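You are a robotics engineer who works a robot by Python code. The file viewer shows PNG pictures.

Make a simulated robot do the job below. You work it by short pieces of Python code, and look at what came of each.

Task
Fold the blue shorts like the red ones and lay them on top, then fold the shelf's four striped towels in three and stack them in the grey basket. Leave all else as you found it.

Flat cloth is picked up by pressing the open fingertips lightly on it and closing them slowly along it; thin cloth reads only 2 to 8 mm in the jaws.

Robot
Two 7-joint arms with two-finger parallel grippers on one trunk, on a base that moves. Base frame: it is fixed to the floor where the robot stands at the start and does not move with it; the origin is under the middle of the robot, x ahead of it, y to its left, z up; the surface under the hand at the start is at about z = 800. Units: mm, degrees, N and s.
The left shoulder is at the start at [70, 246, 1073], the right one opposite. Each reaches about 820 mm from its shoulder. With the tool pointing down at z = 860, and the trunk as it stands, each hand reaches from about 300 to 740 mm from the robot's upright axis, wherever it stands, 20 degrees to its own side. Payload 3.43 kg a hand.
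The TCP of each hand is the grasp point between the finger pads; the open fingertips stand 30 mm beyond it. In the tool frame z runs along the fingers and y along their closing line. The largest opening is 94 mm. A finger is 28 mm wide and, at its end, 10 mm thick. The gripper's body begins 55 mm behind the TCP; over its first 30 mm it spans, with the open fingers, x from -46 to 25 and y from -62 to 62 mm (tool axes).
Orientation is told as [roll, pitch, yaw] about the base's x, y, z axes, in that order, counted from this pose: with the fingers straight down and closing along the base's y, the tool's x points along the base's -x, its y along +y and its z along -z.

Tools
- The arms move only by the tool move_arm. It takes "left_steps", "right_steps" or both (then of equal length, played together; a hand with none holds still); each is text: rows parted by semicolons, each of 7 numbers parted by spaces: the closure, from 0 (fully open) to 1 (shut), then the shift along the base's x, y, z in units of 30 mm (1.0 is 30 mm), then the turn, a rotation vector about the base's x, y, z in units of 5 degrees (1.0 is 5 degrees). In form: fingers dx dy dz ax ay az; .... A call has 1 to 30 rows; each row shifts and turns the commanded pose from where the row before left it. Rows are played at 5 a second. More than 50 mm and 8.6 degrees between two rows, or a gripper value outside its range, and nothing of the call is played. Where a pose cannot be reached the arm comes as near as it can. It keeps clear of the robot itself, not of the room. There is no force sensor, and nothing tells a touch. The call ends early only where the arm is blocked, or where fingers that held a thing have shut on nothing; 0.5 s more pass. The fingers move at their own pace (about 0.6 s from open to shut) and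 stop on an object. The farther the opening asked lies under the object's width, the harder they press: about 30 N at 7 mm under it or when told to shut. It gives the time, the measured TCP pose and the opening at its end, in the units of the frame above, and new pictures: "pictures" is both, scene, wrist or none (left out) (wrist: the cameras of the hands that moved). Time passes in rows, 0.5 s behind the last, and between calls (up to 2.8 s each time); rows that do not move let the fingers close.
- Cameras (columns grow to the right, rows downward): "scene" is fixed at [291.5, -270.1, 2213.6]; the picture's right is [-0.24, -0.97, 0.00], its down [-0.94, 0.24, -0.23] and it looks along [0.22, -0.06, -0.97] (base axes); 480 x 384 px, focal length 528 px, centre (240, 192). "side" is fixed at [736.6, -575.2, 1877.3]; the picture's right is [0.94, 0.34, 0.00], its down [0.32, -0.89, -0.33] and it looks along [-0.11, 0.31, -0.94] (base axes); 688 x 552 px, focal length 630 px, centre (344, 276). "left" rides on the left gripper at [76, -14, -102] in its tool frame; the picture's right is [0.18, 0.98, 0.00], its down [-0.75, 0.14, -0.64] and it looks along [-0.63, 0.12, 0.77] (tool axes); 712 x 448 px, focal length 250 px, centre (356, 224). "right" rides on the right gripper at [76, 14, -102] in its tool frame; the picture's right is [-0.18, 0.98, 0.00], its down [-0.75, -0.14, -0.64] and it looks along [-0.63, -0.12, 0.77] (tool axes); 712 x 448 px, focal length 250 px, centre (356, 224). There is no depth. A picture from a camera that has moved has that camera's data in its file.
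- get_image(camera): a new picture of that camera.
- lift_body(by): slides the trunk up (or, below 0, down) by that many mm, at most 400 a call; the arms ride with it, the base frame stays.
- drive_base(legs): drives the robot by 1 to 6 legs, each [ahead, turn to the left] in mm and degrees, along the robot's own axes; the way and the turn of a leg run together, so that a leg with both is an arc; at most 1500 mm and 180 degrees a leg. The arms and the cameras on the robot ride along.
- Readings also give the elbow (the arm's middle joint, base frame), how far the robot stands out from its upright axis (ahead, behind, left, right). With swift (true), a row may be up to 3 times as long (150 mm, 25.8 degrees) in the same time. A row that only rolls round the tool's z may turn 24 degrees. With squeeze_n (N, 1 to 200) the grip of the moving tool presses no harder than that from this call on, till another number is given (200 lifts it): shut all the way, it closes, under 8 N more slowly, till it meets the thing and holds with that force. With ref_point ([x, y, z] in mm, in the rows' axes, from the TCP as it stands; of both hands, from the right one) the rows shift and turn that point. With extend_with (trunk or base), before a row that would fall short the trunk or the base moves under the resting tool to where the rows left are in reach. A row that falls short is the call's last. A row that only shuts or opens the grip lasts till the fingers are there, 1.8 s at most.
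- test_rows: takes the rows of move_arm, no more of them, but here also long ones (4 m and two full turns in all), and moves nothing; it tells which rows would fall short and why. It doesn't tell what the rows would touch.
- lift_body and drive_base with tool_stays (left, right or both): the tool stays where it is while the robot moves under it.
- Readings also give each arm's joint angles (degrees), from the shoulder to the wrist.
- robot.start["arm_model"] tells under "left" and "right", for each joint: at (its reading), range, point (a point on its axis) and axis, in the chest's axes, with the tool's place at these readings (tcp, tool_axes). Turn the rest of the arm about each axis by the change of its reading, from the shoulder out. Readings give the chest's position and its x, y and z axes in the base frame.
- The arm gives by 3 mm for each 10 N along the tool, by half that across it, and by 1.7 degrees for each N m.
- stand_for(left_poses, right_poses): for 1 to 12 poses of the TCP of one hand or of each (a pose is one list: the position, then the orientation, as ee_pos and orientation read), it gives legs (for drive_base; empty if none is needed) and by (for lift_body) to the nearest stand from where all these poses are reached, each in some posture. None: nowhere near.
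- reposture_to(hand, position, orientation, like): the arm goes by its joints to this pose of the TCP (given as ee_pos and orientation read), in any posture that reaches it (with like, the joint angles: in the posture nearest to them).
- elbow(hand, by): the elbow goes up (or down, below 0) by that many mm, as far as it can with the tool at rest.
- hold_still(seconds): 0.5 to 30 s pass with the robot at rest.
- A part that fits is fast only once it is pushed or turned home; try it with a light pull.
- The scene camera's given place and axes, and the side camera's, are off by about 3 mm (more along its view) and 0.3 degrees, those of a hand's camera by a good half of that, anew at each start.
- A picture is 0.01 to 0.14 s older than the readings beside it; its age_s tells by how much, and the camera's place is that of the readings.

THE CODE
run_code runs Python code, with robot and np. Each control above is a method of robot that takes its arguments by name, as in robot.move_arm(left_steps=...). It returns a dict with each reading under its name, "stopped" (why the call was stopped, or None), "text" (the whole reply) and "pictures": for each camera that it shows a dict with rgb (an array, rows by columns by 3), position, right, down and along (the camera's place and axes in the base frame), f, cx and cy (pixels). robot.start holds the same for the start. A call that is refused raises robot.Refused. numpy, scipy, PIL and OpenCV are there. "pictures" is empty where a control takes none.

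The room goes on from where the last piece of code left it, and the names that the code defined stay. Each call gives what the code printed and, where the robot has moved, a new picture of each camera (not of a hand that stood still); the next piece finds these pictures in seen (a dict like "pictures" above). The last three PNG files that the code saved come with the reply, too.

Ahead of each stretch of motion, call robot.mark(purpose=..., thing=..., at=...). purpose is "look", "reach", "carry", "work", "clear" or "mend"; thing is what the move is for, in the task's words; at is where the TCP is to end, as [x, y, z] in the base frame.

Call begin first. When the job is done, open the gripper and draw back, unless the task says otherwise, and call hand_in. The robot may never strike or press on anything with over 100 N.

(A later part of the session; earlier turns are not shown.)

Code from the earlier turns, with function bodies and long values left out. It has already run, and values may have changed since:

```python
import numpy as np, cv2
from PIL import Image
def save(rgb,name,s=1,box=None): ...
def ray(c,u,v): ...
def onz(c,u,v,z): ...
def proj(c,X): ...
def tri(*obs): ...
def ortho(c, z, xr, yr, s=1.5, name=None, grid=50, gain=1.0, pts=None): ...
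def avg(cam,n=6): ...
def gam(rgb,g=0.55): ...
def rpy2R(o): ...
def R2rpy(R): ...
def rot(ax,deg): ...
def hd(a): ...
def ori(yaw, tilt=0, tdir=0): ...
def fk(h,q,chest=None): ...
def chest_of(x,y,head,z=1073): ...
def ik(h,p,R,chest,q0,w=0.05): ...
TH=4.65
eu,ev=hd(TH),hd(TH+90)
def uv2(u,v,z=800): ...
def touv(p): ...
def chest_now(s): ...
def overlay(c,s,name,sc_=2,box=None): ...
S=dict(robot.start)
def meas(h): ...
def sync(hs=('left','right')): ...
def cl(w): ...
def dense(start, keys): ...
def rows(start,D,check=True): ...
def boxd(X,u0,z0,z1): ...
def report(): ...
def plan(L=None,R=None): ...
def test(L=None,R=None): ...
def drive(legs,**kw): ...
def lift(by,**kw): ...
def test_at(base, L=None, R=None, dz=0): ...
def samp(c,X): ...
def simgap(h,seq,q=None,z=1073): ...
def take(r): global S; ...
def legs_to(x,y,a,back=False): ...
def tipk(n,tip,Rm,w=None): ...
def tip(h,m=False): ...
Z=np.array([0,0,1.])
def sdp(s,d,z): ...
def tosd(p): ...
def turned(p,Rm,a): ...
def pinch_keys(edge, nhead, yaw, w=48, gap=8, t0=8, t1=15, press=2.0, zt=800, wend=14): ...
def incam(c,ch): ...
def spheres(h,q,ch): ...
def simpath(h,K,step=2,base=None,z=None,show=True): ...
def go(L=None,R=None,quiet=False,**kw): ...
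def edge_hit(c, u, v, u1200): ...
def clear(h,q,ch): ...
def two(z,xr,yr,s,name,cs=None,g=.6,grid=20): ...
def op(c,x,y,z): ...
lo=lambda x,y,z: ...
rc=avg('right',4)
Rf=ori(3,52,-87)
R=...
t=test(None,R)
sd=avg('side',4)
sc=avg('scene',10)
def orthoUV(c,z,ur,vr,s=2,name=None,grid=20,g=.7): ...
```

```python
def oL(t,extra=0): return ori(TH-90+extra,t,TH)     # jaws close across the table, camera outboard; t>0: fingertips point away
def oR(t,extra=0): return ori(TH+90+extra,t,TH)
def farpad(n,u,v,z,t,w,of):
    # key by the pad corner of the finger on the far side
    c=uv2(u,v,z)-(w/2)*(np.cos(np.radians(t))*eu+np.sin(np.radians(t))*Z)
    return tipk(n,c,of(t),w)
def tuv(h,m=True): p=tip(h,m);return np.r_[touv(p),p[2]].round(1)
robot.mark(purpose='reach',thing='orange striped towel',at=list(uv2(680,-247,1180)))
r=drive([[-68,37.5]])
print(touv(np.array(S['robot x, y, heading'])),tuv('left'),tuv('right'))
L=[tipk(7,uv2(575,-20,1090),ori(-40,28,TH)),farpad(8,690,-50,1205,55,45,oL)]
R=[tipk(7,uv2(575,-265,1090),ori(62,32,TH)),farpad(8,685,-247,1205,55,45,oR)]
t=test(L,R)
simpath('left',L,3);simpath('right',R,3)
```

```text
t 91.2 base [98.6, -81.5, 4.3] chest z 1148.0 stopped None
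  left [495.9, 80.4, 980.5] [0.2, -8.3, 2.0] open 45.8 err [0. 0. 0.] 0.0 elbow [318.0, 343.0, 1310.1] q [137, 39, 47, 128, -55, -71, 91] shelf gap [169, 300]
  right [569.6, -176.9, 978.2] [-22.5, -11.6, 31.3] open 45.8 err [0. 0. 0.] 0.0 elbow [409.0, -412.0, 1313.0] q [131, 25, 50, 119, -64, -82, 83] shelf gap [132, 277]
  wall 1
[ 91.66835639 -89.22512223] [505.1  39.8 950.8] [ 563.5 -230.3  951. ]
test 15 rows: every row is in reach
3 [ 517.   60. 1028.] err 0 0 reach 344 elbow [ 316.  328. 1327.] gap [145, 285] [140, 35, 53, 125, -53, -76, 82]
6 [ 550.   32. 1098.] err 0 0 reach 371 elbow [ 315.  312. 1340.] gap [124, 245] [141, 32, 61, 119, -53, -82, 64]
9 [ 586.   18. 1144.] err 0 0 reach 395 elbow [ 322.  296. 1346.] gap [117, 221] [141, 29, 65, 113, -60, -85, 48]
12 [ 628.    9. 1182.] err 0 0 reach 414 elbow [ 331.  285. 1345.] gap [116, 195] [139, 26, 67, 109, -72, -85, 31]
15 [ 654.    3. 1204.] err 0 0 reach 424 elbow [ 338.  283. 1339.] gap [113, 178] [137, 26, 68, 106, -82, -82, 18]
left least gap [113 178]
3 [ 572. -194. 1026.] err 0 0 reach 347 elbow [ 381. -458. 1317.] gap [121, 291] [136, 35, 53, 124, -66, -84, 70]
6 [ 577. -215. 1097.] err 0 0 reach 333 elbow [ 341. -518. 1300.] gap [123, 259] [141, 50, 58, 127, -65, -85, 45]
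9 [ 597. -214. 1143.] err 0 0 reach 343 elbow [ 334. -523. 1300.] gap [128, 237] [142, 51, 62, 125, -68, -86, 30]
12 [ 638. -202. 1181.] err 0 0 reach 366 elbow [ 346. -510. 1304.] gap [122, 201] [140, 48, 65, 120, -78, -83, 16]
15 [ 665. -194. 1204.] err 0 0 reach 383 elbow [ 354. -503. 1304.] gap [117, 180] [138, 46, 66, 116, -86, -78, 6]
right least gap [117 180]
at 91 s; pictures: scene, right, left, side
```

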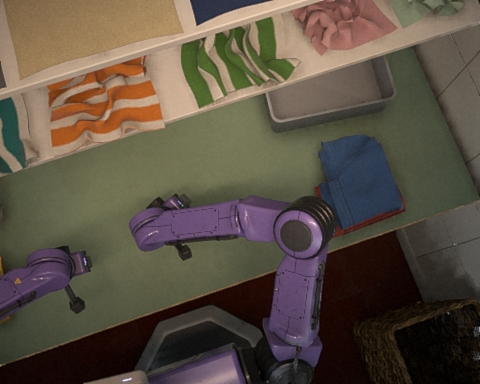

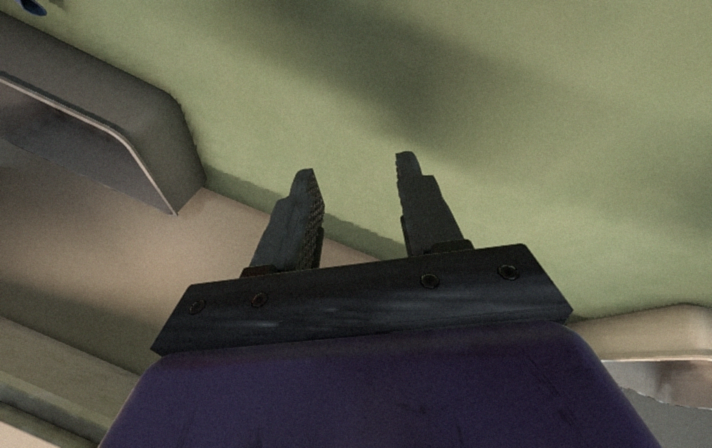

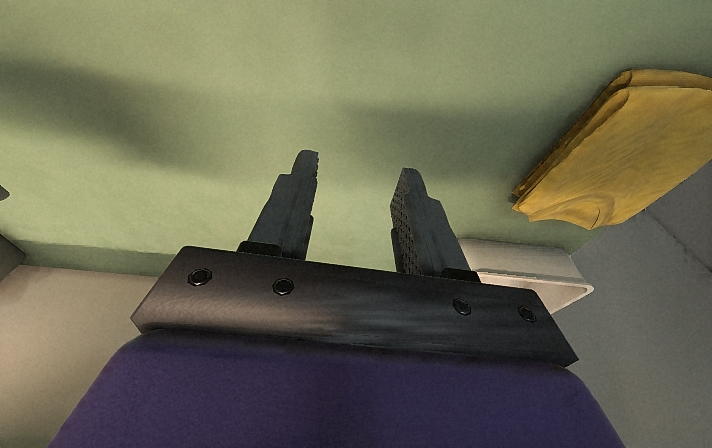

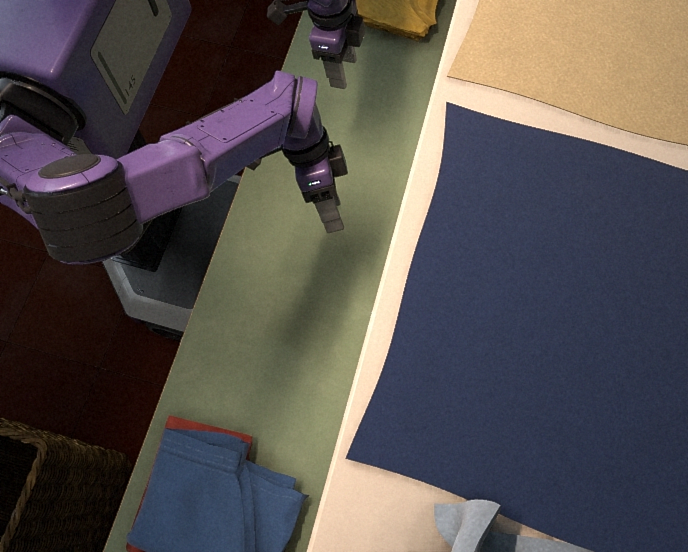

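```python
r=go(L,R)
```

```text
t 95.0 base [98.7, -81.5, 4.2] chest z 1147.8 stopped None
  left [655.0, 2.2, 1203.5] [54.9, 0.1, -85.1] open 45.8 err [ 0.6 -0.9 -0.3] 0.3 elbow [338.0, 282.0, 1340.0] q [137, 26, 68, 106, -81, -82, 18] shelf gap [113, 178]
  right [665.4, -194.2, 1203.1] [-55.0, 0.1, 94.5] open 45.8 err [-0.  -0.5 -0.7] 0.2 elbow [353.0, -503.0, 1306.0] q [139, 46, 66, 116, -85, -78, 6] shelf gap [117, 180]
  wall 2
at 95 s; pictures: scene, right, left, side
```

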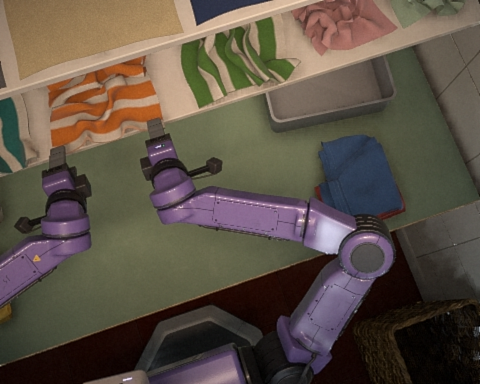

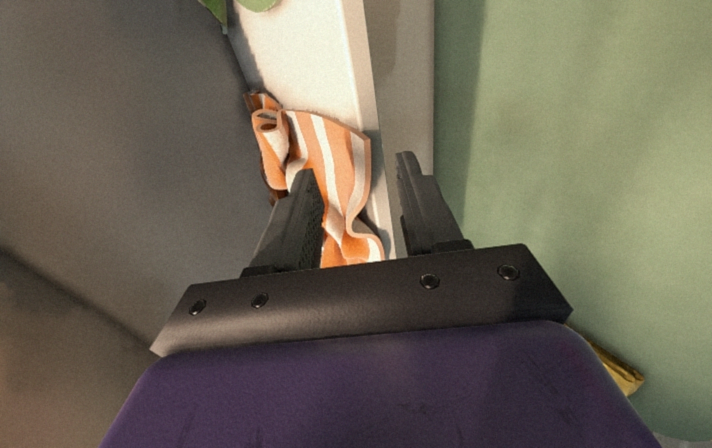

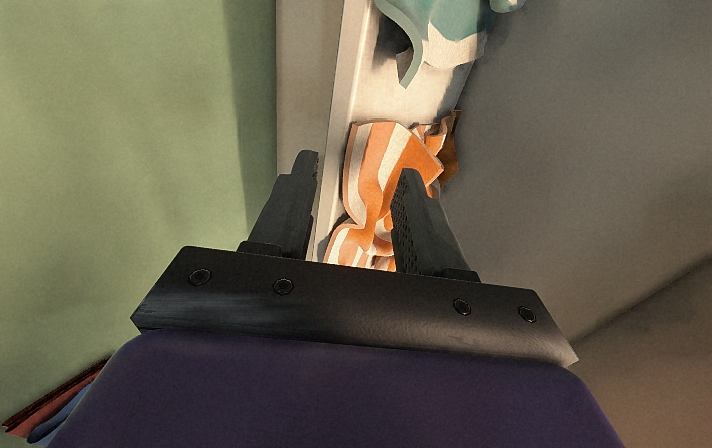

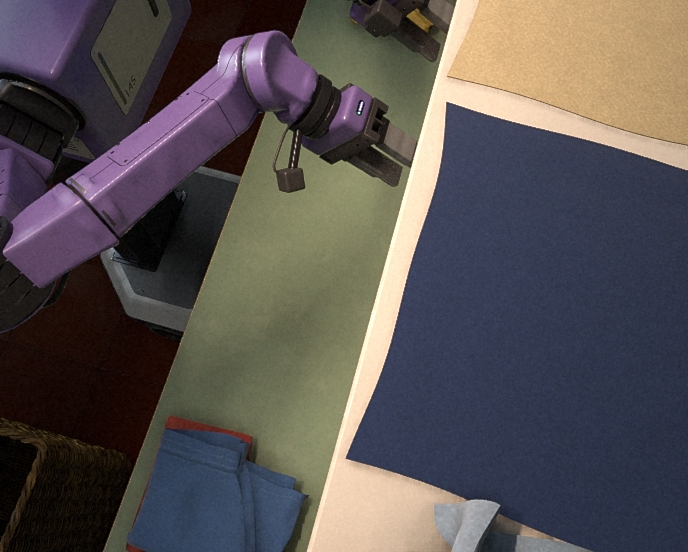

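```python
rc=avg('right',4);lc=avg('left',4)
a=np.array(Image.fromarray(lc['rgb']).crop((290,0,490,280)).resize((800,1120),Image.LANCZOS));b=np.array(Image.fromarray(rc['rgb']).crop((230,0,430,280)).resize((800,1120),Image.LANCZOS))
Image.fromarray(np.hstack([a,b])).save('a.png')
def U(X): return np.r_[touv(X),X[2]].round(1)
def opuv(c,u,v,z): return (c,*proj(c,uv2(u,v,z)))
print('L corner',U(tri((lc,353,123),opuv(sc,695,-29,1168))[0]),'R corner',U(tri((rc,370,140),opuv(sc,681,-267,1168))[0]))
print('top edge',[edge_hit(lc,u,v,681.5) for u,v in [(369,0),(345,130),(322,240)]],[edge_hit(rc,u,v,681.5) for u,v in [(342,0),(360,120)]])
print('bottom edge',[edge_hit(lc,u,v,675.5) for u,v in [(344,0),(327,140)]],[edge_hit(rc,u,v,675.5) for u,v in [(364,0),(380,130)]])
```

```text
L corner [ 697.7  -27.1 1162.8] R corner [ 680.4 -266.2 1168.1]
top edge [array([ 697.7,   32.1, 1160.2]), array([ 698.7,  -32.8, 1157.7]), array([ 702.1, -142. , 1149.4])] [array([ 698. , -331.2, 1159.6]), array([ 697.2, -272.6, 1161.5])]
bottom edge [array([ 697.4,   30.1, 1145.4]), array([ 697.6,  -44.3, 1144.9])] [array([ 696.8, -329.3, 1146.9]), array([ 696.8, -261. , 1147. ])]
at 95 s; pictures: a.png
```

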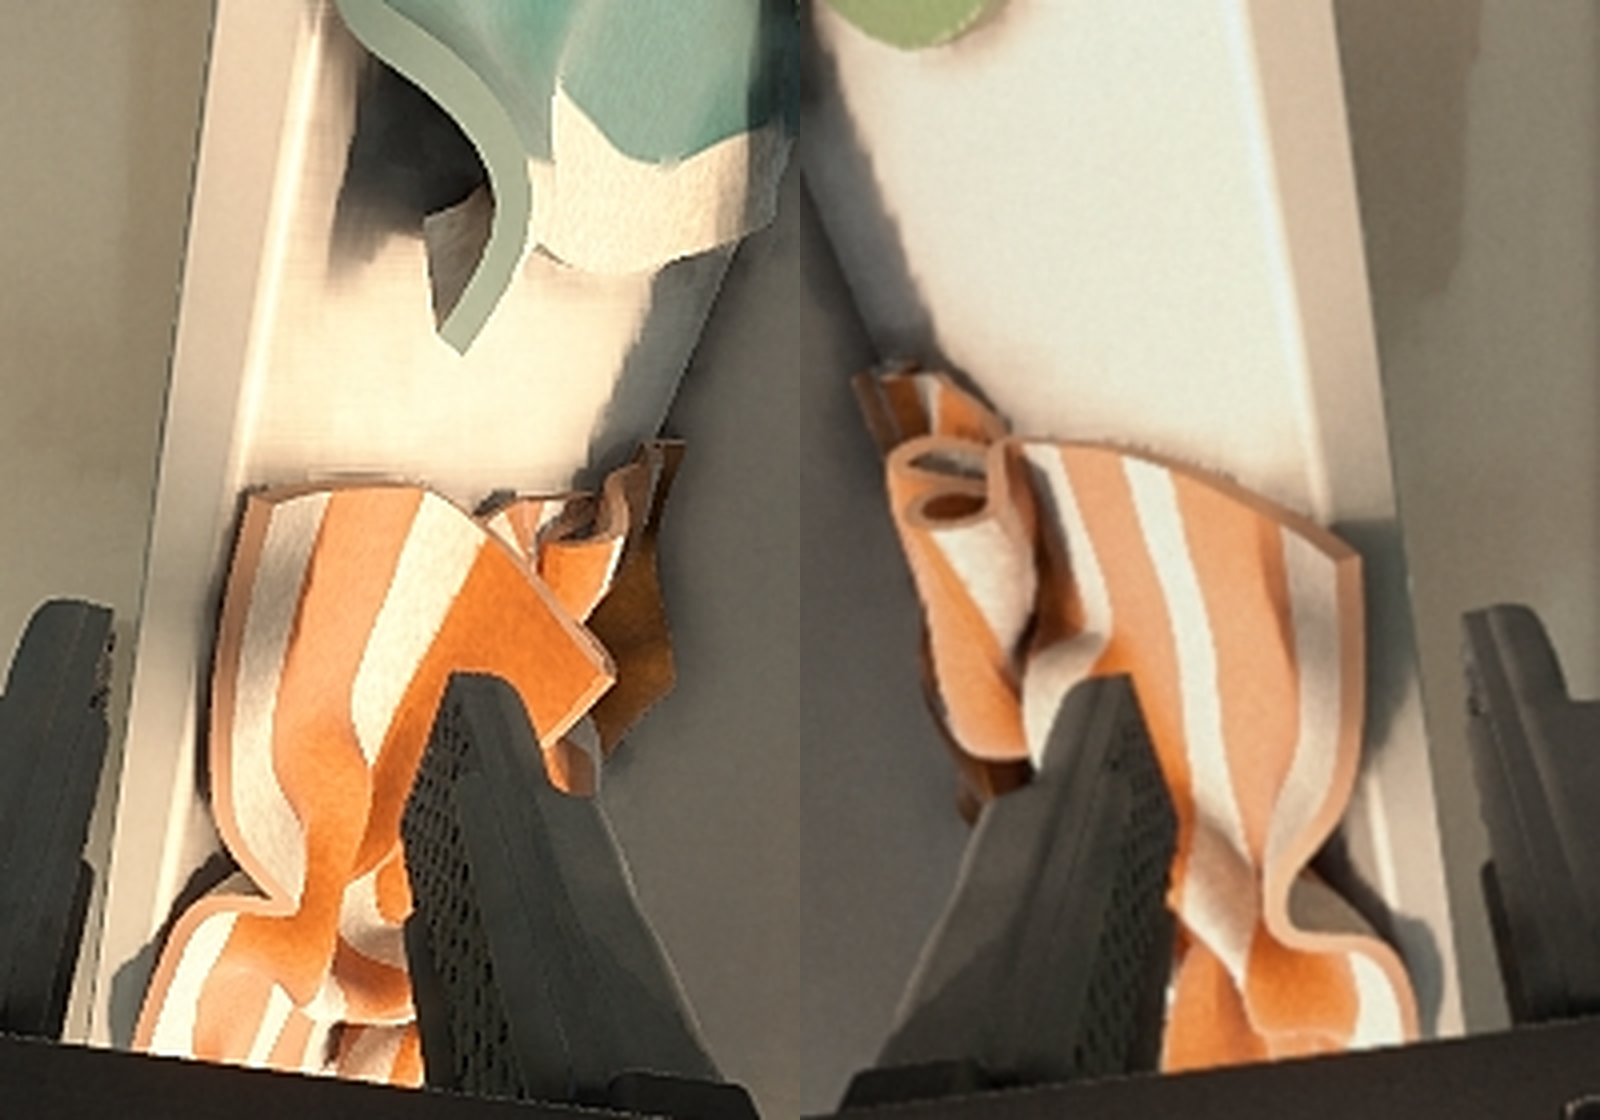

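```python
def shelf_pinch(ue,v,of,bite=31,zt=1161.5,t=55):
    up=ue+bite
    return [farpad(3,up-14,v,1180,t,50,of),farpad(2,up,v,1168,t,50,of),farpad(2,up,v,zt,t,50,of),farpad(4,701,v,zt,t,36,of),farpad(3,696,v,1167,t,14,of),
            tipk(1,uv2(690,v,1164),of(t),0),tipk(2,uv2(690,v,1164),of(t),0)]
L=shelf_pinch(696,-48,oL)+[tipk(3,uv2(668,-44,1180),oL(50))]
R=shelf_pinch(684,-245,oR)+[tipk(3,uv2(668,-249,1180),oR(50))]
t=test(L,R);assert 'every row' in t['text']
robot.mark(purpose='reach',thing='orange striped towel',at=list(R[-2][1]))
r=go(L,R)
```

```text
test 20 rows: every row is in reach
t 99.4 base [98.7, -81.5, 4.2] chest z 1148.1 stopped None
  left [647.3, 8.0, 1198.9] [50.1, 0.0, -85.5] open 3.9 err [ 0.8 -0.4 -0.4] 0.2 elbow [336.0, 288.0, 1338.0] q [137, 27, 69, 106, -76, -83, 15] shelf gap [116, 176]
  right [663.1, -196.2, 1199.5] [-50.2, 0.0, 94.8] open 3.6 err [ 0.  -0.3  0.2] 0.2 elbow [354.0, -502.0, 1306.0] q [138, 46, 66, 114, -79, -80, 3] shelf gap [117, 177]
  wall 5
at 99 s; pictures: scene, right, left, side
```

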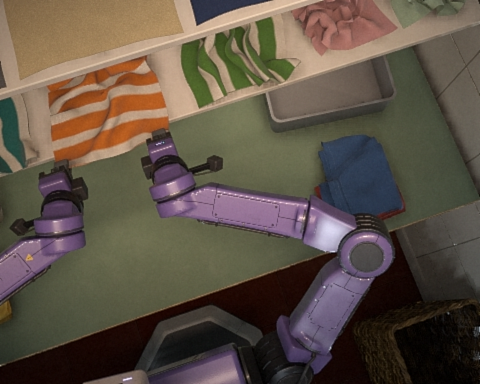

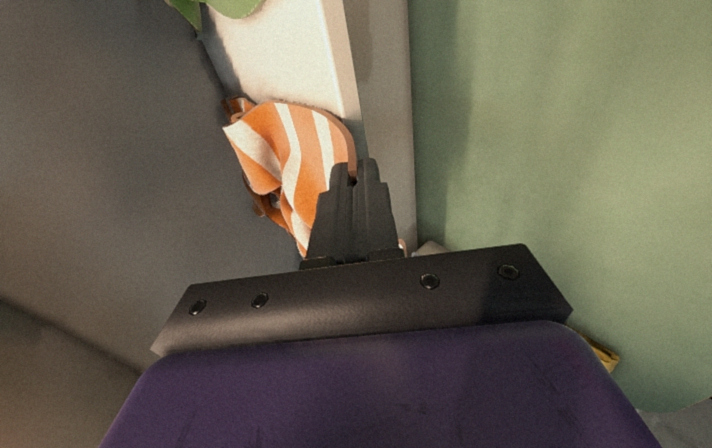

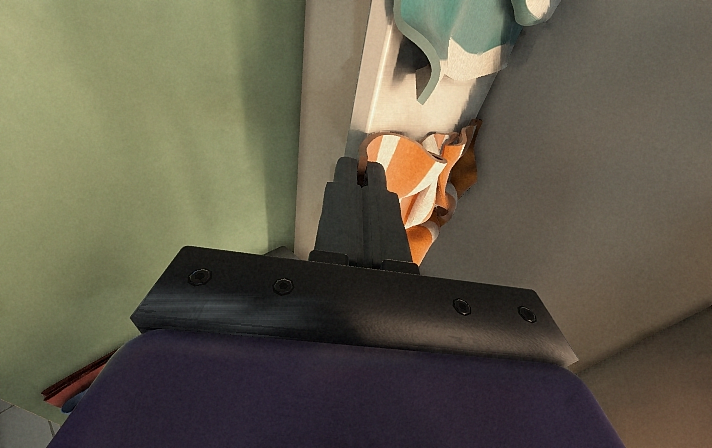

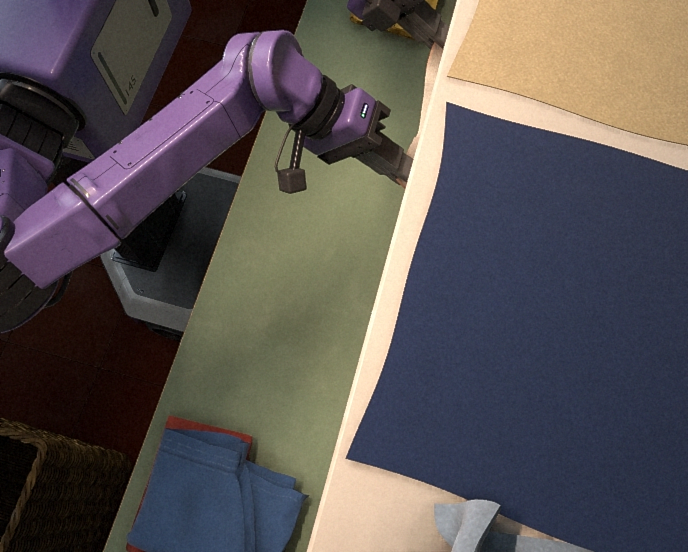

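```python
L=[tipk(5,uv2(590,-40,1195),oL(45)),tipk(7,uv2(470,-38,1185),oL(28)),tipk(3,uv2(445,-38,1170),oL(20))]
R=[tipk(5,uv2(590,-253,1195),oR(45)),tipk(7,uv2(470,-255,1185),oR(28)),tipk(3,uv2(445,-255,1170),oR(20))]
t=test(L,R);simpath('left',L,5);simpath('right',R,5);assert 'every row' in t['text']
robot.mark(purpose='carry',thing='orange striped towel',at=list(R[-1][1]))
r=go(L,R)
```

```text
test 15 rows: every row is in reach
5 [ 570.    6. 1216.] err 0 0 reach 389 elbow [ 300.  302. 1359.] gap [181, 197] [145, 31, 72, 115, -61, -89, 19]
10 [4.850e+02 1.000e+00 1.213e+03] err 0 0 reach 365 elbow [ 270.  309. 1373.] gap [238, 241] [152, 33, 75, 120, -39, -96, 21]
15 [ 436.   -3. 1198.] err 0 0 reach 362 elbow [ 266.  311. 1374.] gap [256, 266] [153, 33, 76, 121, -23, -99, 22]
left least gap [123 177]
5 [ 587. -206. 1216.] err 0 0 reach 352 elbow [ 319. -523. 1315.] gap [181, 197] [148, 51, 68, 123, -64, -89, 6]
10 [ 503. -215. 1213.] err 0 0 reach 325 elbow [ 287. -536. 1321.] gap [238, 241] [157, 54, 69, 129, -40, -100, 10]
15 [ 454. -219. 1198.] err 0 0 reach 322 elbow [ 278. -537. 1325.] gap [256, 266] [160, 54, 67, 130, -23, -106, 12]
right least gap [123 177]
t 102.8 base [98.7, -81.5, 4.2] chest z 1148.8 stopped None
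  left [437.2, -3.4, 1198.2] [20.1, 0.0, -85.5] open 3.6 err [ 0.8 -0.8  0. ] 0.2 elbow [267.0, 311.0, 1374.0] q [153, 33, 76, 121, -24, -100, 22] shelf gap [256, 266]
  right [454.5, -219.7, 1198.4] [-20.0, 0.1, 94.7] open 3.4 err [ 0.5 -0.8  0.2] 0.1 elbow [294.0, -540.0, 1312.0] q [153, 56, 74, 130, -23, -111, 16] shelf gap [256, 265]
  wall 7
at 103 s; pictures: scene, right, left, side
```

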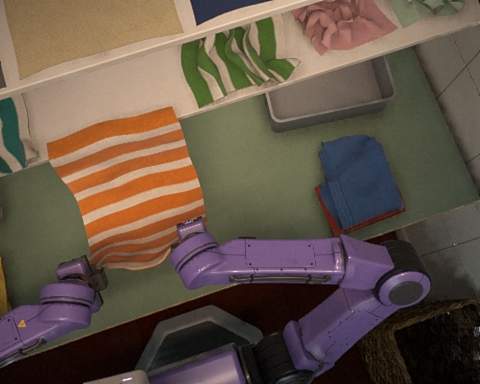

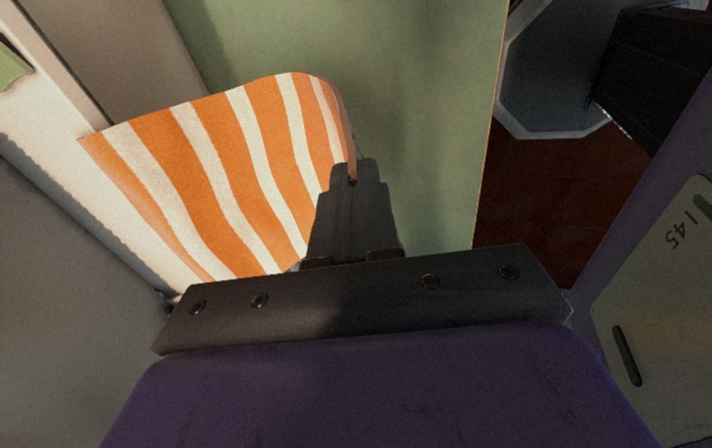

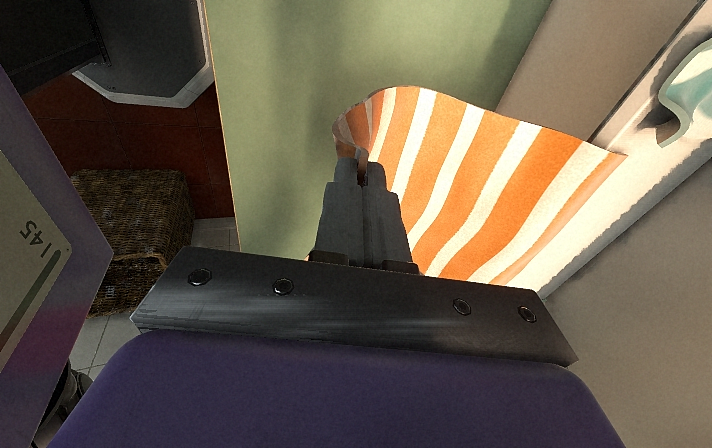

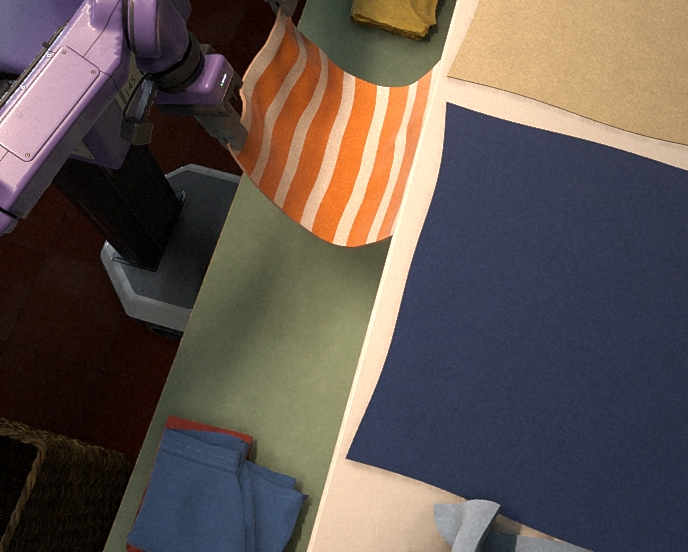

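```python
old=dict(seen)
def snap(): return [robot.get_image(camera=c_)['pictures'][c_] for c_ in ('scene','side','left','right')]
sc,sd,lc,rc=snap()
save(gam(sc['rgb'],.8),'a.png',4,(20,80,260,300))
save(gam(sd['rgb'],.8),'b.png',4,(200,0,470,270))
Image.fromarray(np.vstack([lc['rgb'][:300],rc['rgb'][:300]])).resize((1424,1200),Image.LANCZOS).save('c.png')
```

```text
at 106 s; pictures: a.png, b.png, c.png
```

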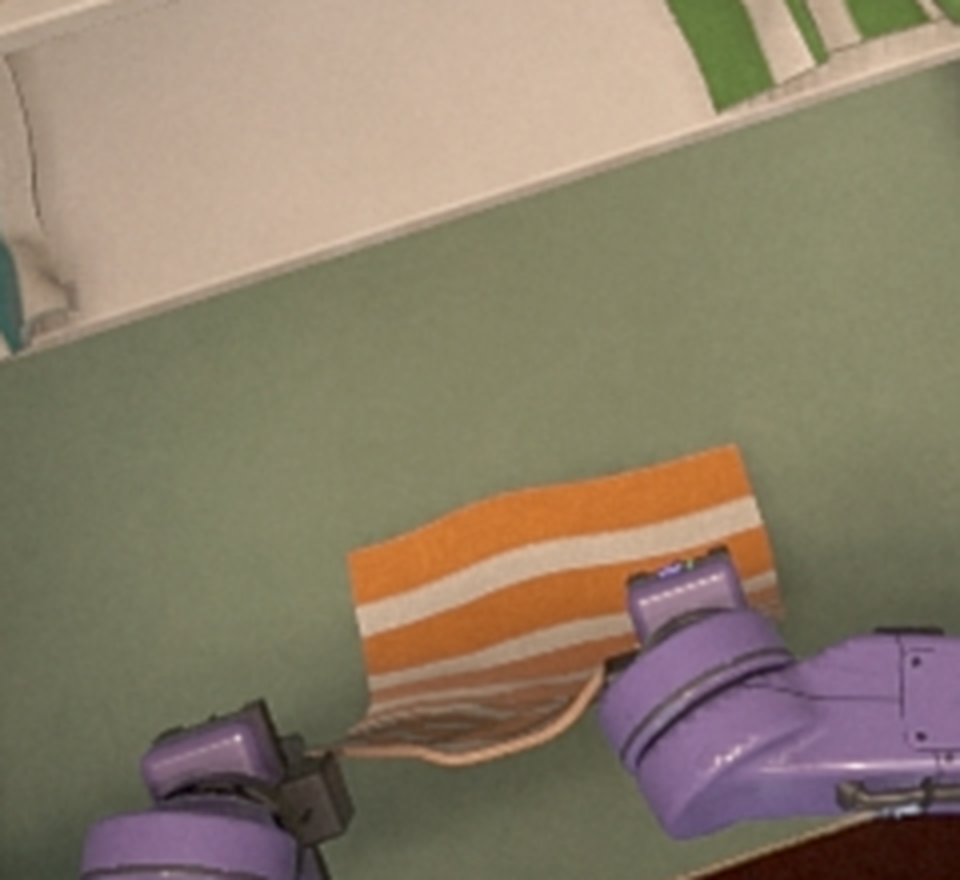

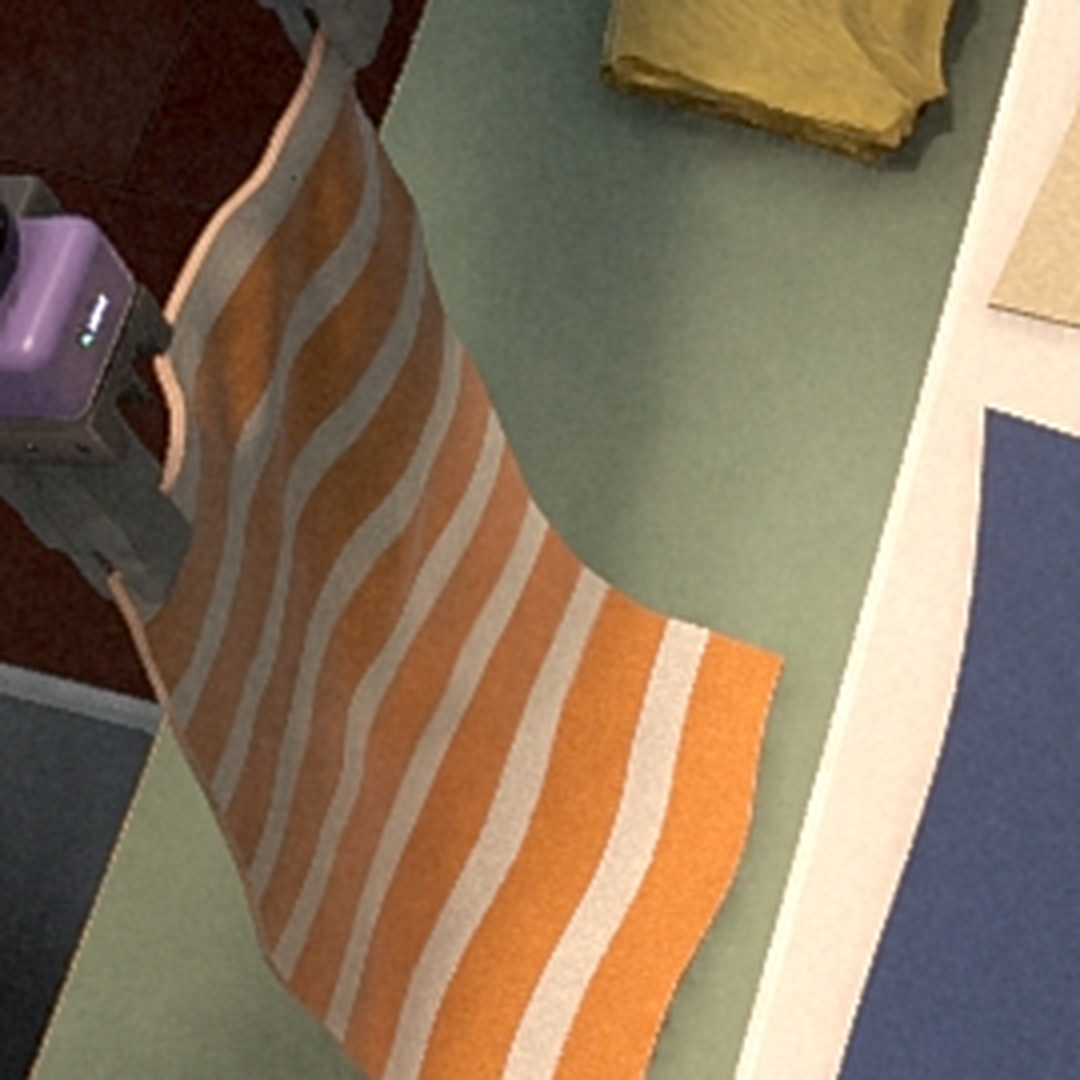

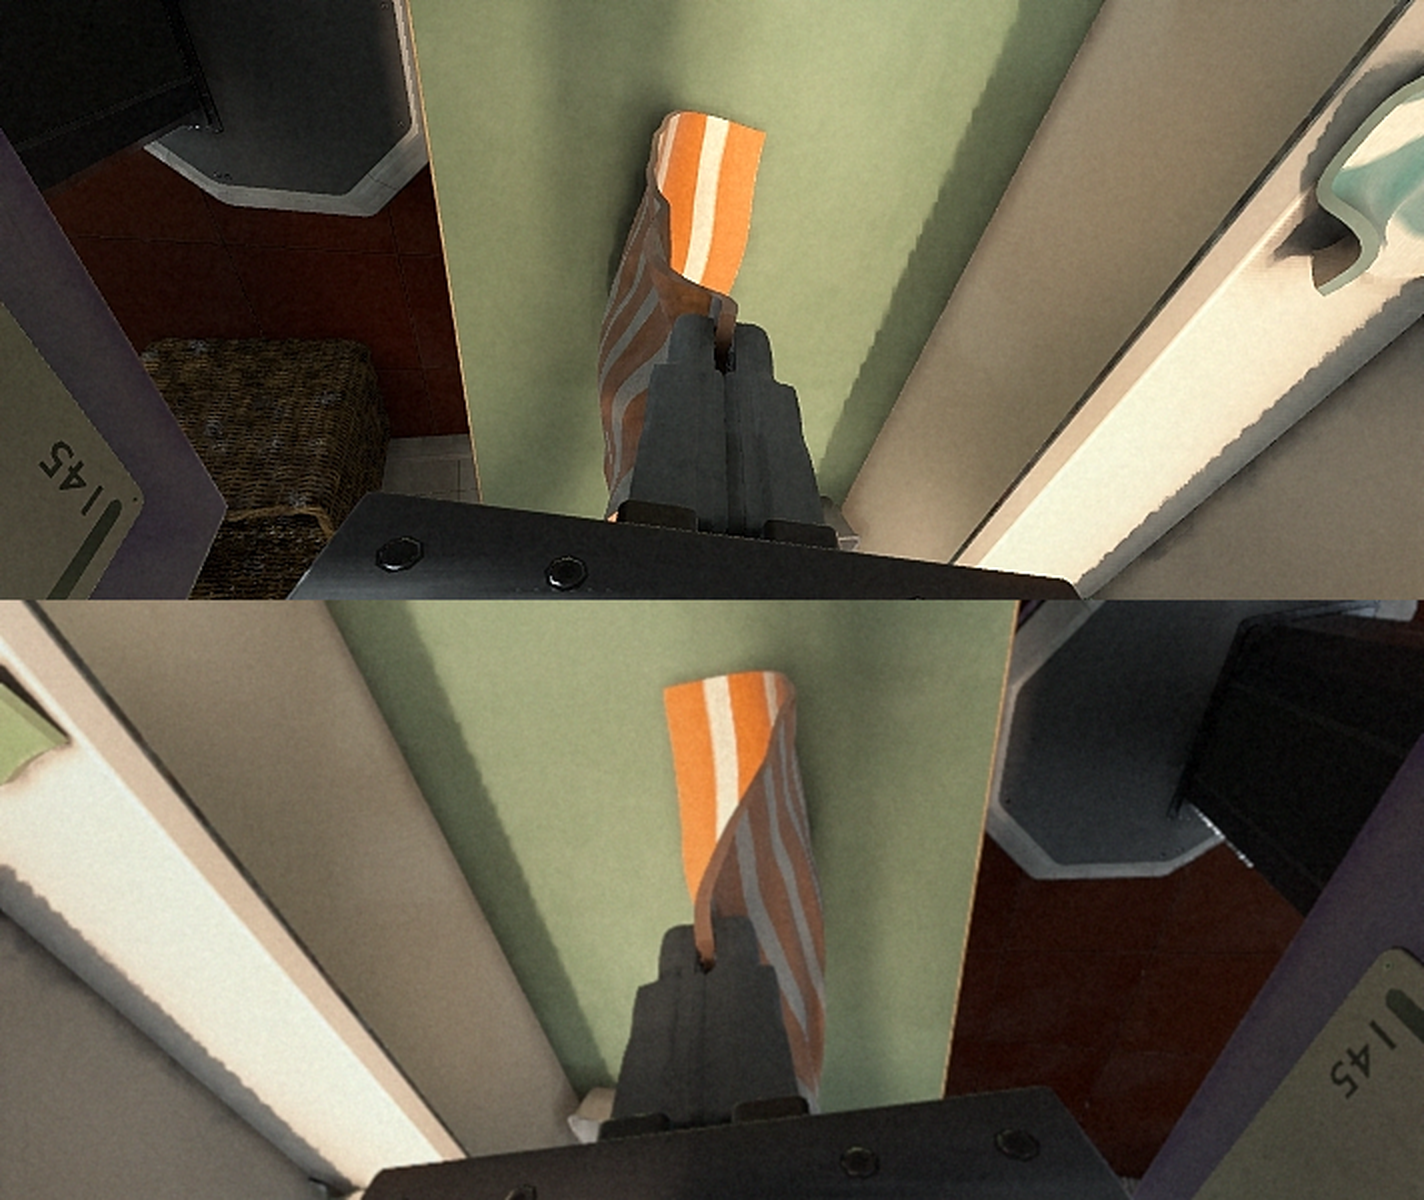

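```python
sc=avg('scene');sd=avg('side',3)
def twoUV(z,ur,vr,s,name,cs=None,g=.7,grid=20):
    ims=[orthoUV(c_,z,ur,vr,s,None,grid,g) for c_ in (cs or (sc,sd))]
    Image.fromarray(np.hstack([np.array(a) for a in ims])).save(name)
twoUV(803,(380,680),(-320,30),2.2,'a.png')
print('corners',U(onz(lc,765/2,131/2,803)),U(onz(rc,664/2,(688-600)/2,803)))
print('stripes L',[U(onz(lc,u/2,v/2,803))[0] for u,v in [(765,131),(728,119),(707,115),(677,112)]])
print('stripes R',[U(onz(rc,u/2,(v-600)/2,803))[0] for u,v in [(664,688),(703,679),(727,675),(763,671)]])
```

```text
corners [629.1 -25.4 803. ] [ 616.4 -301.7  803. ]
stripes L [np.float64(629.1), np.float64(590.9), np.float64(570.8), np.float64(543.6)]
stripes R [np.float64(616.4), np.float64(579.2), np.float64(557.6), np.float64(526.9)]
at 106 s; pictures: a.png
```

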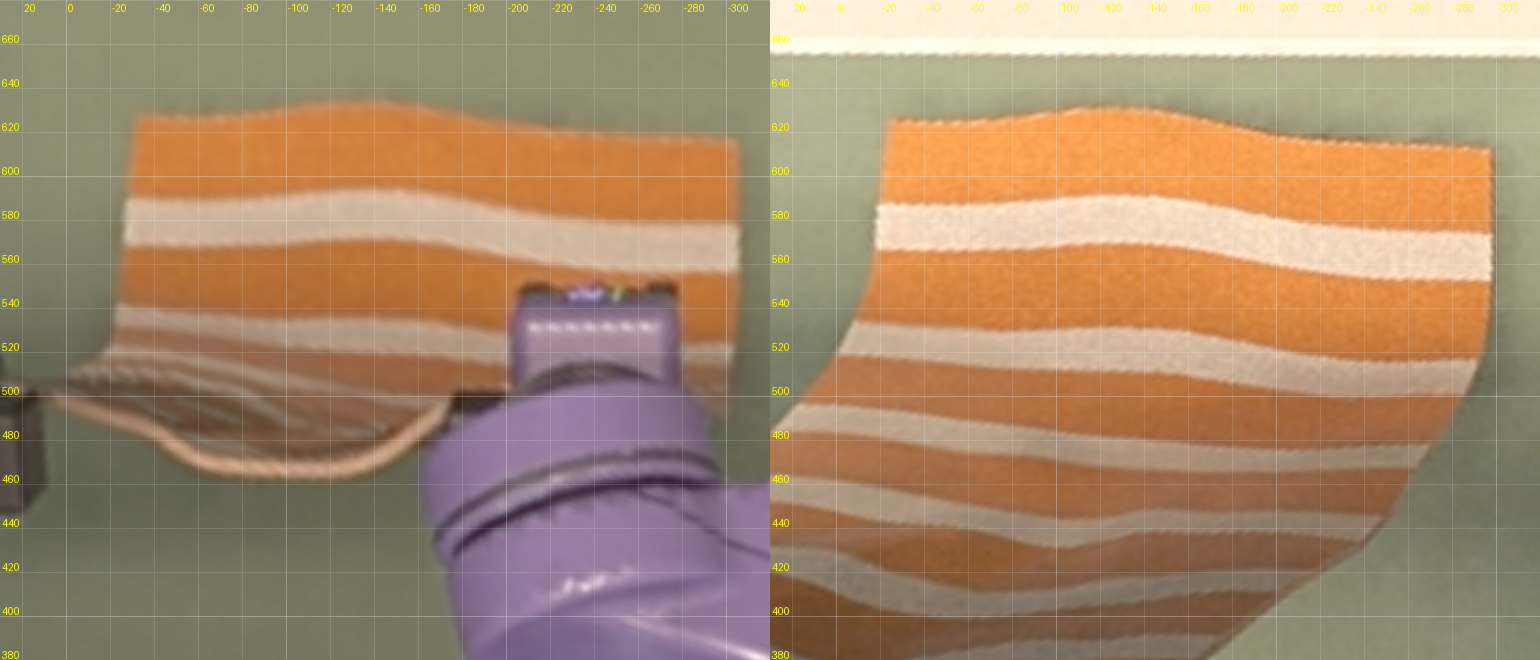

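```python
def both(keys,vL,vR):
    # keys: (rows,u,z,tilt,opening)
    return [tipk(n,uv2(u,vL,z),oL(t),w) for n,u,z,t,w in keys],[tipk(n,uv2(u,vR,z),oR(t),w) for n,u,z,t,w in keys]
def chk(L,R,step=99):
    t=test(L,R)
    if L: simpath('left',L,step)
    if R: simpath('right',R,step)
    return 'every row' in t['text']
vL,vR=-40,-270
L,R=both([(6,590,1195,28,None),(4,655,1235,33,None),(4,668,1268,35,None)],vL,vR)
assert chk(L,R)
robot.mark(purpose='carry',thing='orange striped towel',at=list(R[-1][1]))
r=go(L,R)
```

```text
test 14 rows: every row is in reach
14 [ 652.   13. 1293.] err 0 0 reach 519 elbow [ 337.  252. 1357.] gap [184, 68] [139, 20, 75, 79, -44, -100, -2]
left least gap [161  68]
14 [ 671. -216. 1293.] err 0 0 reach 491 elbow [ 368. -469. 1324.] gap [184, 68] [137, 38, 78, 88, -48, -103, -10]
right least gap [161  68]
t 109.6 base [98.7, -81.5, 4.2] chest z 1147.5 stopped None
  left [652.5, 12.5, 1292.1] [34.9, 0.0, -85.4] open 3.6 err [ 0.6 -0.4 -0.5] 0.1 elbow [336.0, 251.0, 1356.0] q [139, 20, 75, 79, -44, -100, -2] shelf gap [184, 67]
  right [671.2, -216.9, 1292.4] [-34.9, 0.2, 94.8] open 3.4 err [ 0.7 -0.5 -0.2] 0.3 elbow [366.0, -468.0, 1325.0] q [138, 38, 77, 88, -47, -103, -11] shelf gap [185, 67]
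  wall 5
at 110 s; pictures: scene, right, left, side
```

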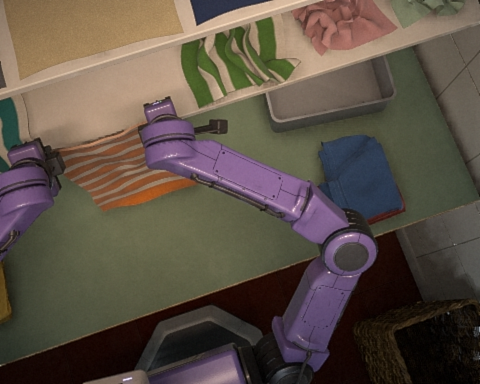

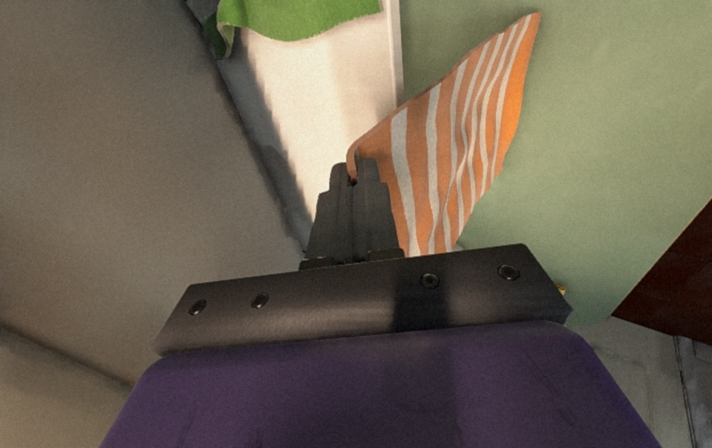

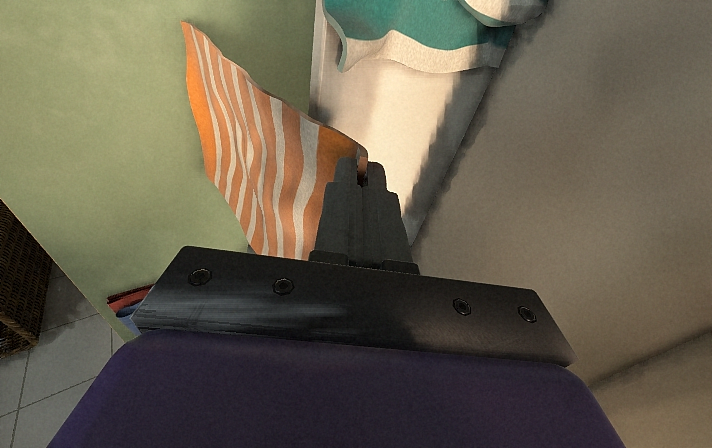

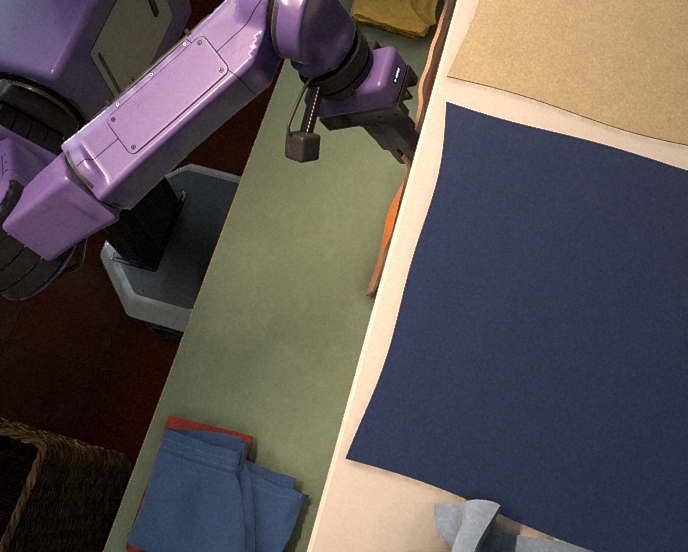

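```python
sc,sd,lc,rc=snap()
Image.fromarray(np.vstack([lc['rgb'][:300],rc['rgb'][:300]])).resize((1424,1200),Image.LANCZOS).save('c.png')
```

```text
at 111 s; pictures: c.png
```

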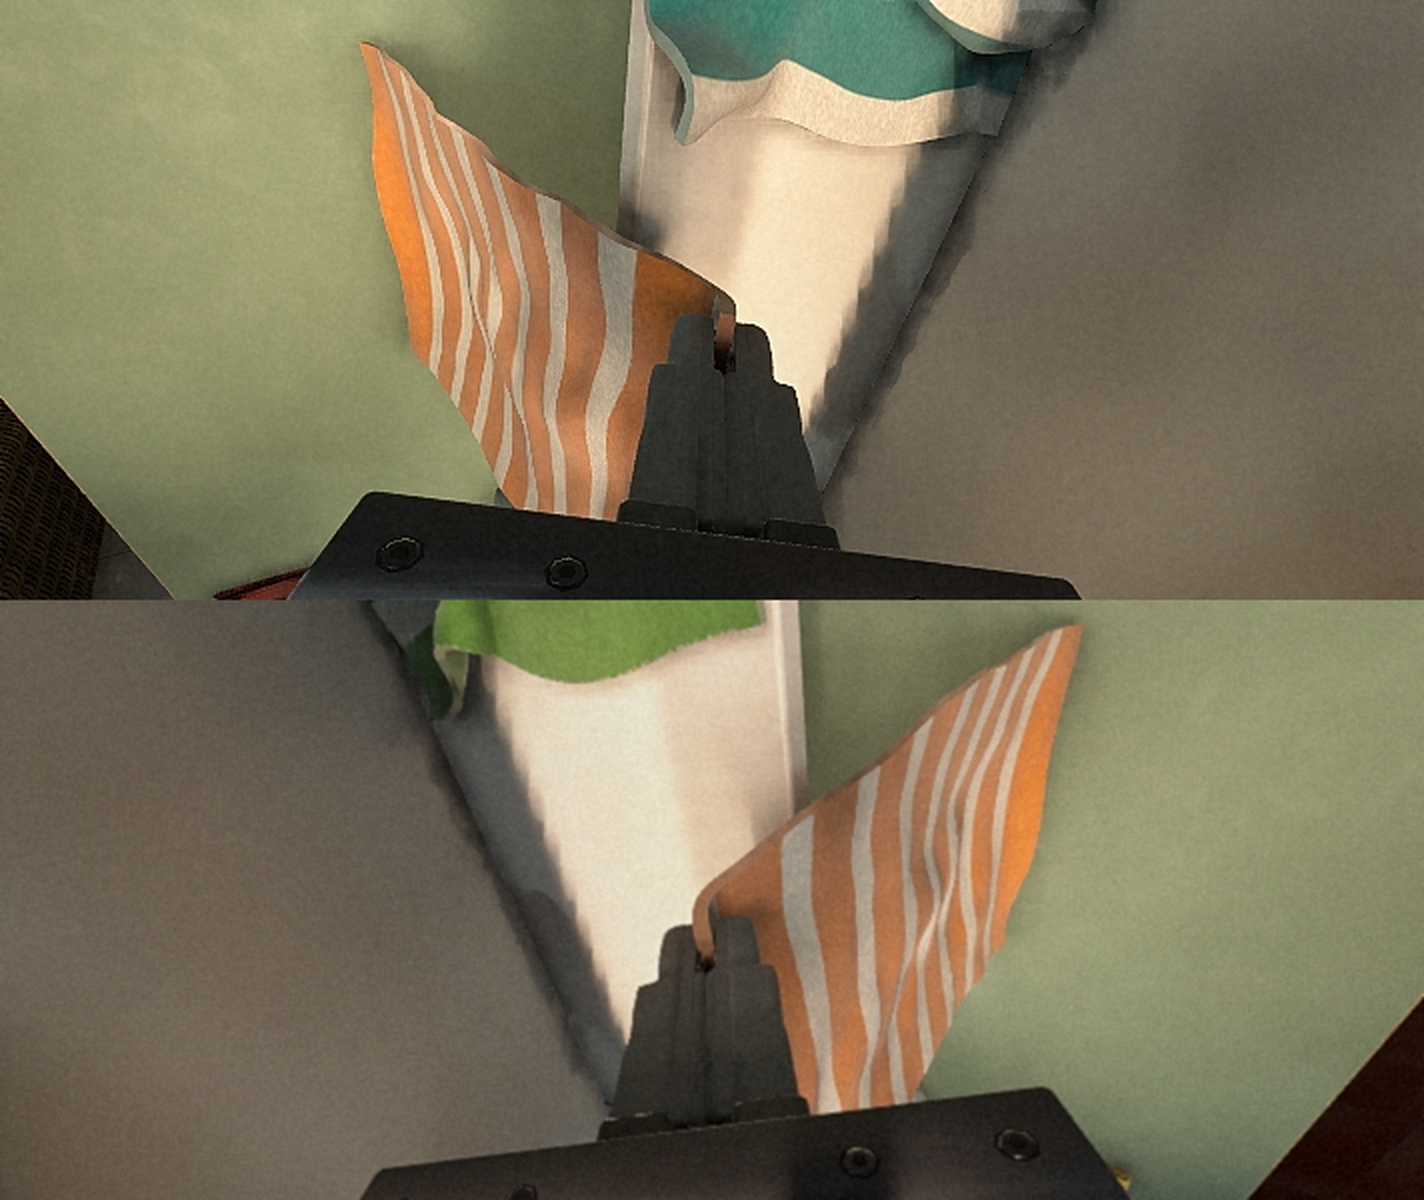

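```python
sc=avg('scene',4);sd=avg('side',2)
X,e=tri((lc,180.5,21),(sc,106,210.5));print(U(X),e)
X,e=tri((rc,540.5,13),(sd,371,296));print(U(X),e)
print(U(onz(lc,180.5,21,802)),U(onz(rc,540.5,13,802)))
save(gam(sc['rgb'],.8),'a.png',6,(40,100,230,230))
save(gam(sd['rgb'],.8),'b.png',6,(330,140,450,320))
```

```text
[656.1 -28.2 767.2] [3.0, 3.0]
[ 643.  -298.   809.2] [3.0, 3.0]
[649.3 -23.2 802. ] [ 641.1 -299.1  802. ]
at 111 s; pictures: a.png, b.png
```

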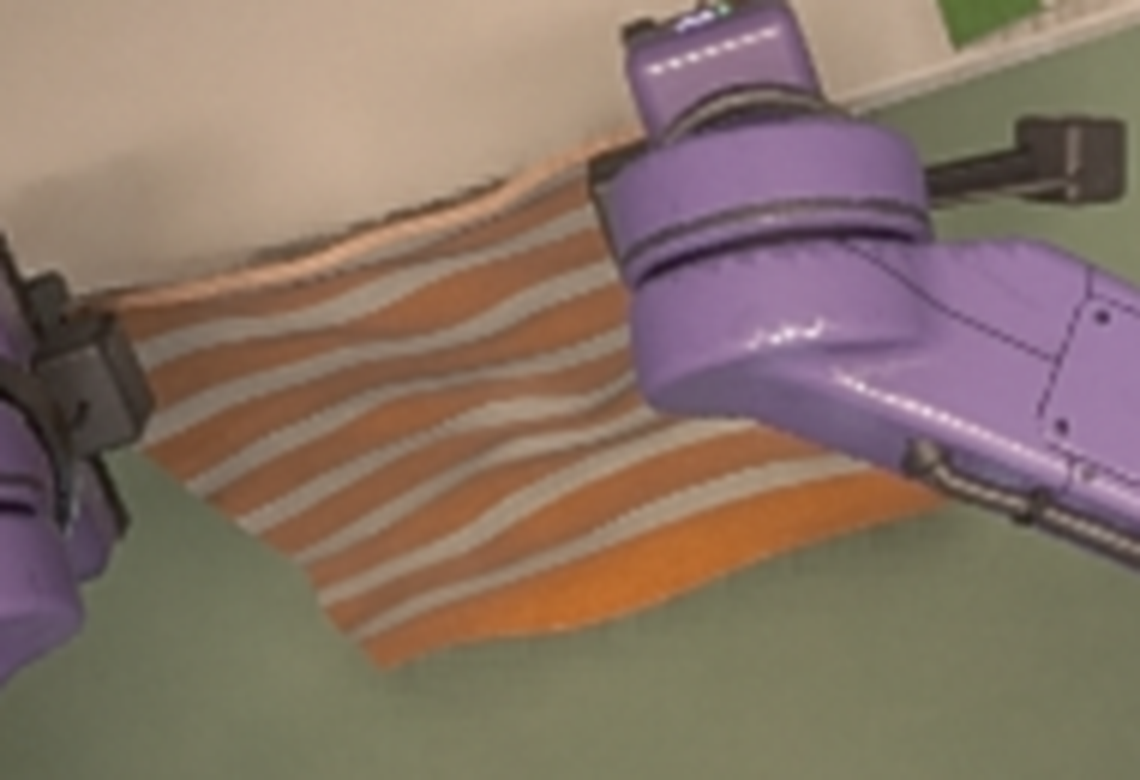

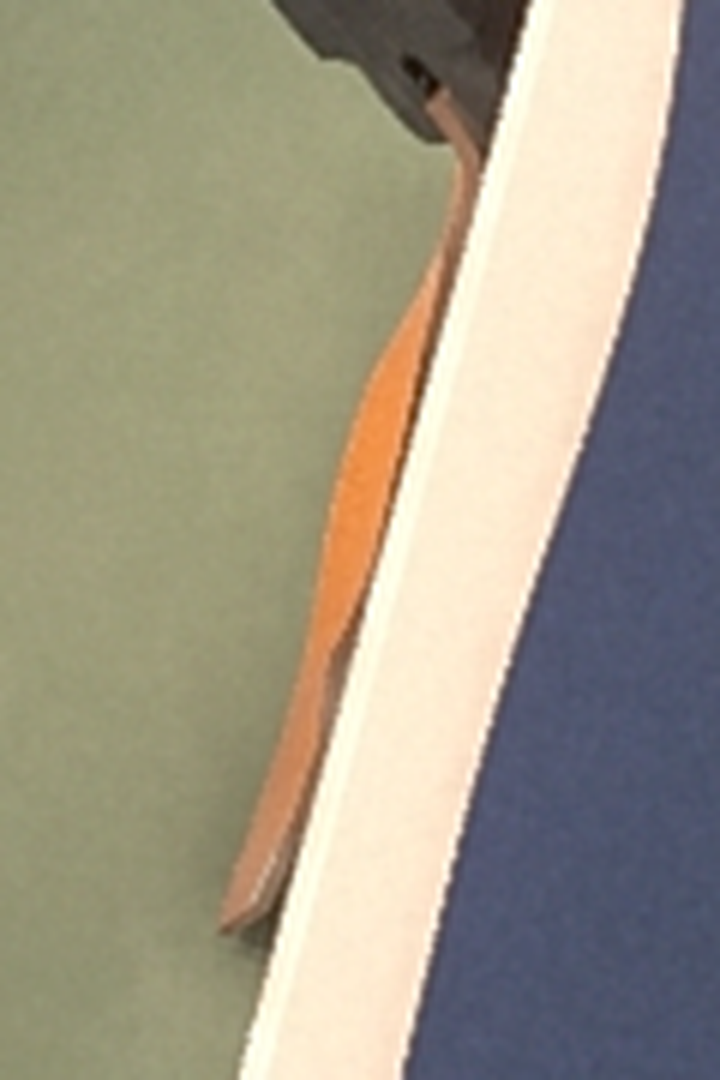

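```python
L,R=both([(2,672,1294,35,None),(1,672,1296,35,None),(2,648,1258,33,None),(4,555,1172,24,None),(4,472,1098,10,None),(4,405,1030,-8,None)],vL,vR)
assert chk(L,R,6)
robot.mark(purpose='carry',thing='orange striped towel',at=list(R[-1][1]))
r=go(L,R)
```

```text
test 17 rows: every row is in reach
6 [ 613.   10. 1263.] err 0 0 reach 486 elbow [ 325.  270. 1358.] gap [181, 109] [141, 24, 74, 89, -41, -100, 3]
12 [ 4.860e+02 -1.000e+00  1.145e+03] err 0 0 reach 382 elbow [ 310.  304. 1350.] gap [180, 230] [142, 31, 72, 116, -30, -95, 16]
17 [ 411.   -7. 1060.] err 0 0 reach 348 elbow [ 339.  308. 1320.] gap [204, 279] [134, 32, 69, 124, -22, -91, 16]
left least gap [171  44]
6 [ 632. -219. 1263.] err 0 0 reach 456 elbow [ 352. -490. 1320.] gap [181, 109] [140, 43, 75, 98, -44, -104, -5]
12 [ 505. -230. 1145.] err 0 0 reach 341 elbow [ 322. -537. 1292.] gap [180, 230] [143, 55, 69, 125, -32, -106, 9]
17 [ 430. -236. 1060.] err 0 0 reach 302 elbow [ 332. -545. 1269.] gap [204, 285] [137, 58, 62, 134, -22, -105, 11]
right least gap [171  44]
t 115.0 base [98.7, -81.5, 4.2] chest z 1148.2 stopped None
  left [411.7, -6.5, 1059.5] [-7.8, 0.0, -85.4] open 3.6 err [ 0.6  0.2 -0.2] 0.2 elbow [340.0, 308.0, 1320.0] q [133, 32, 69, 124, -22, -91, 17] shelf gap [204, 279]
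  right [430.1, -236.2, 1059.8] [7.8, 0.1, 94.8] open 3.4 err [ 0.4 -0.3  0.1] 0.3 elbow [334.0, -546.0, 1265.0] q [136, 58, 64, 134, -23, -106, 12] shelf gap [204, 285]
  wall 7
at 115 s; pictures: scene, right, left, side
```

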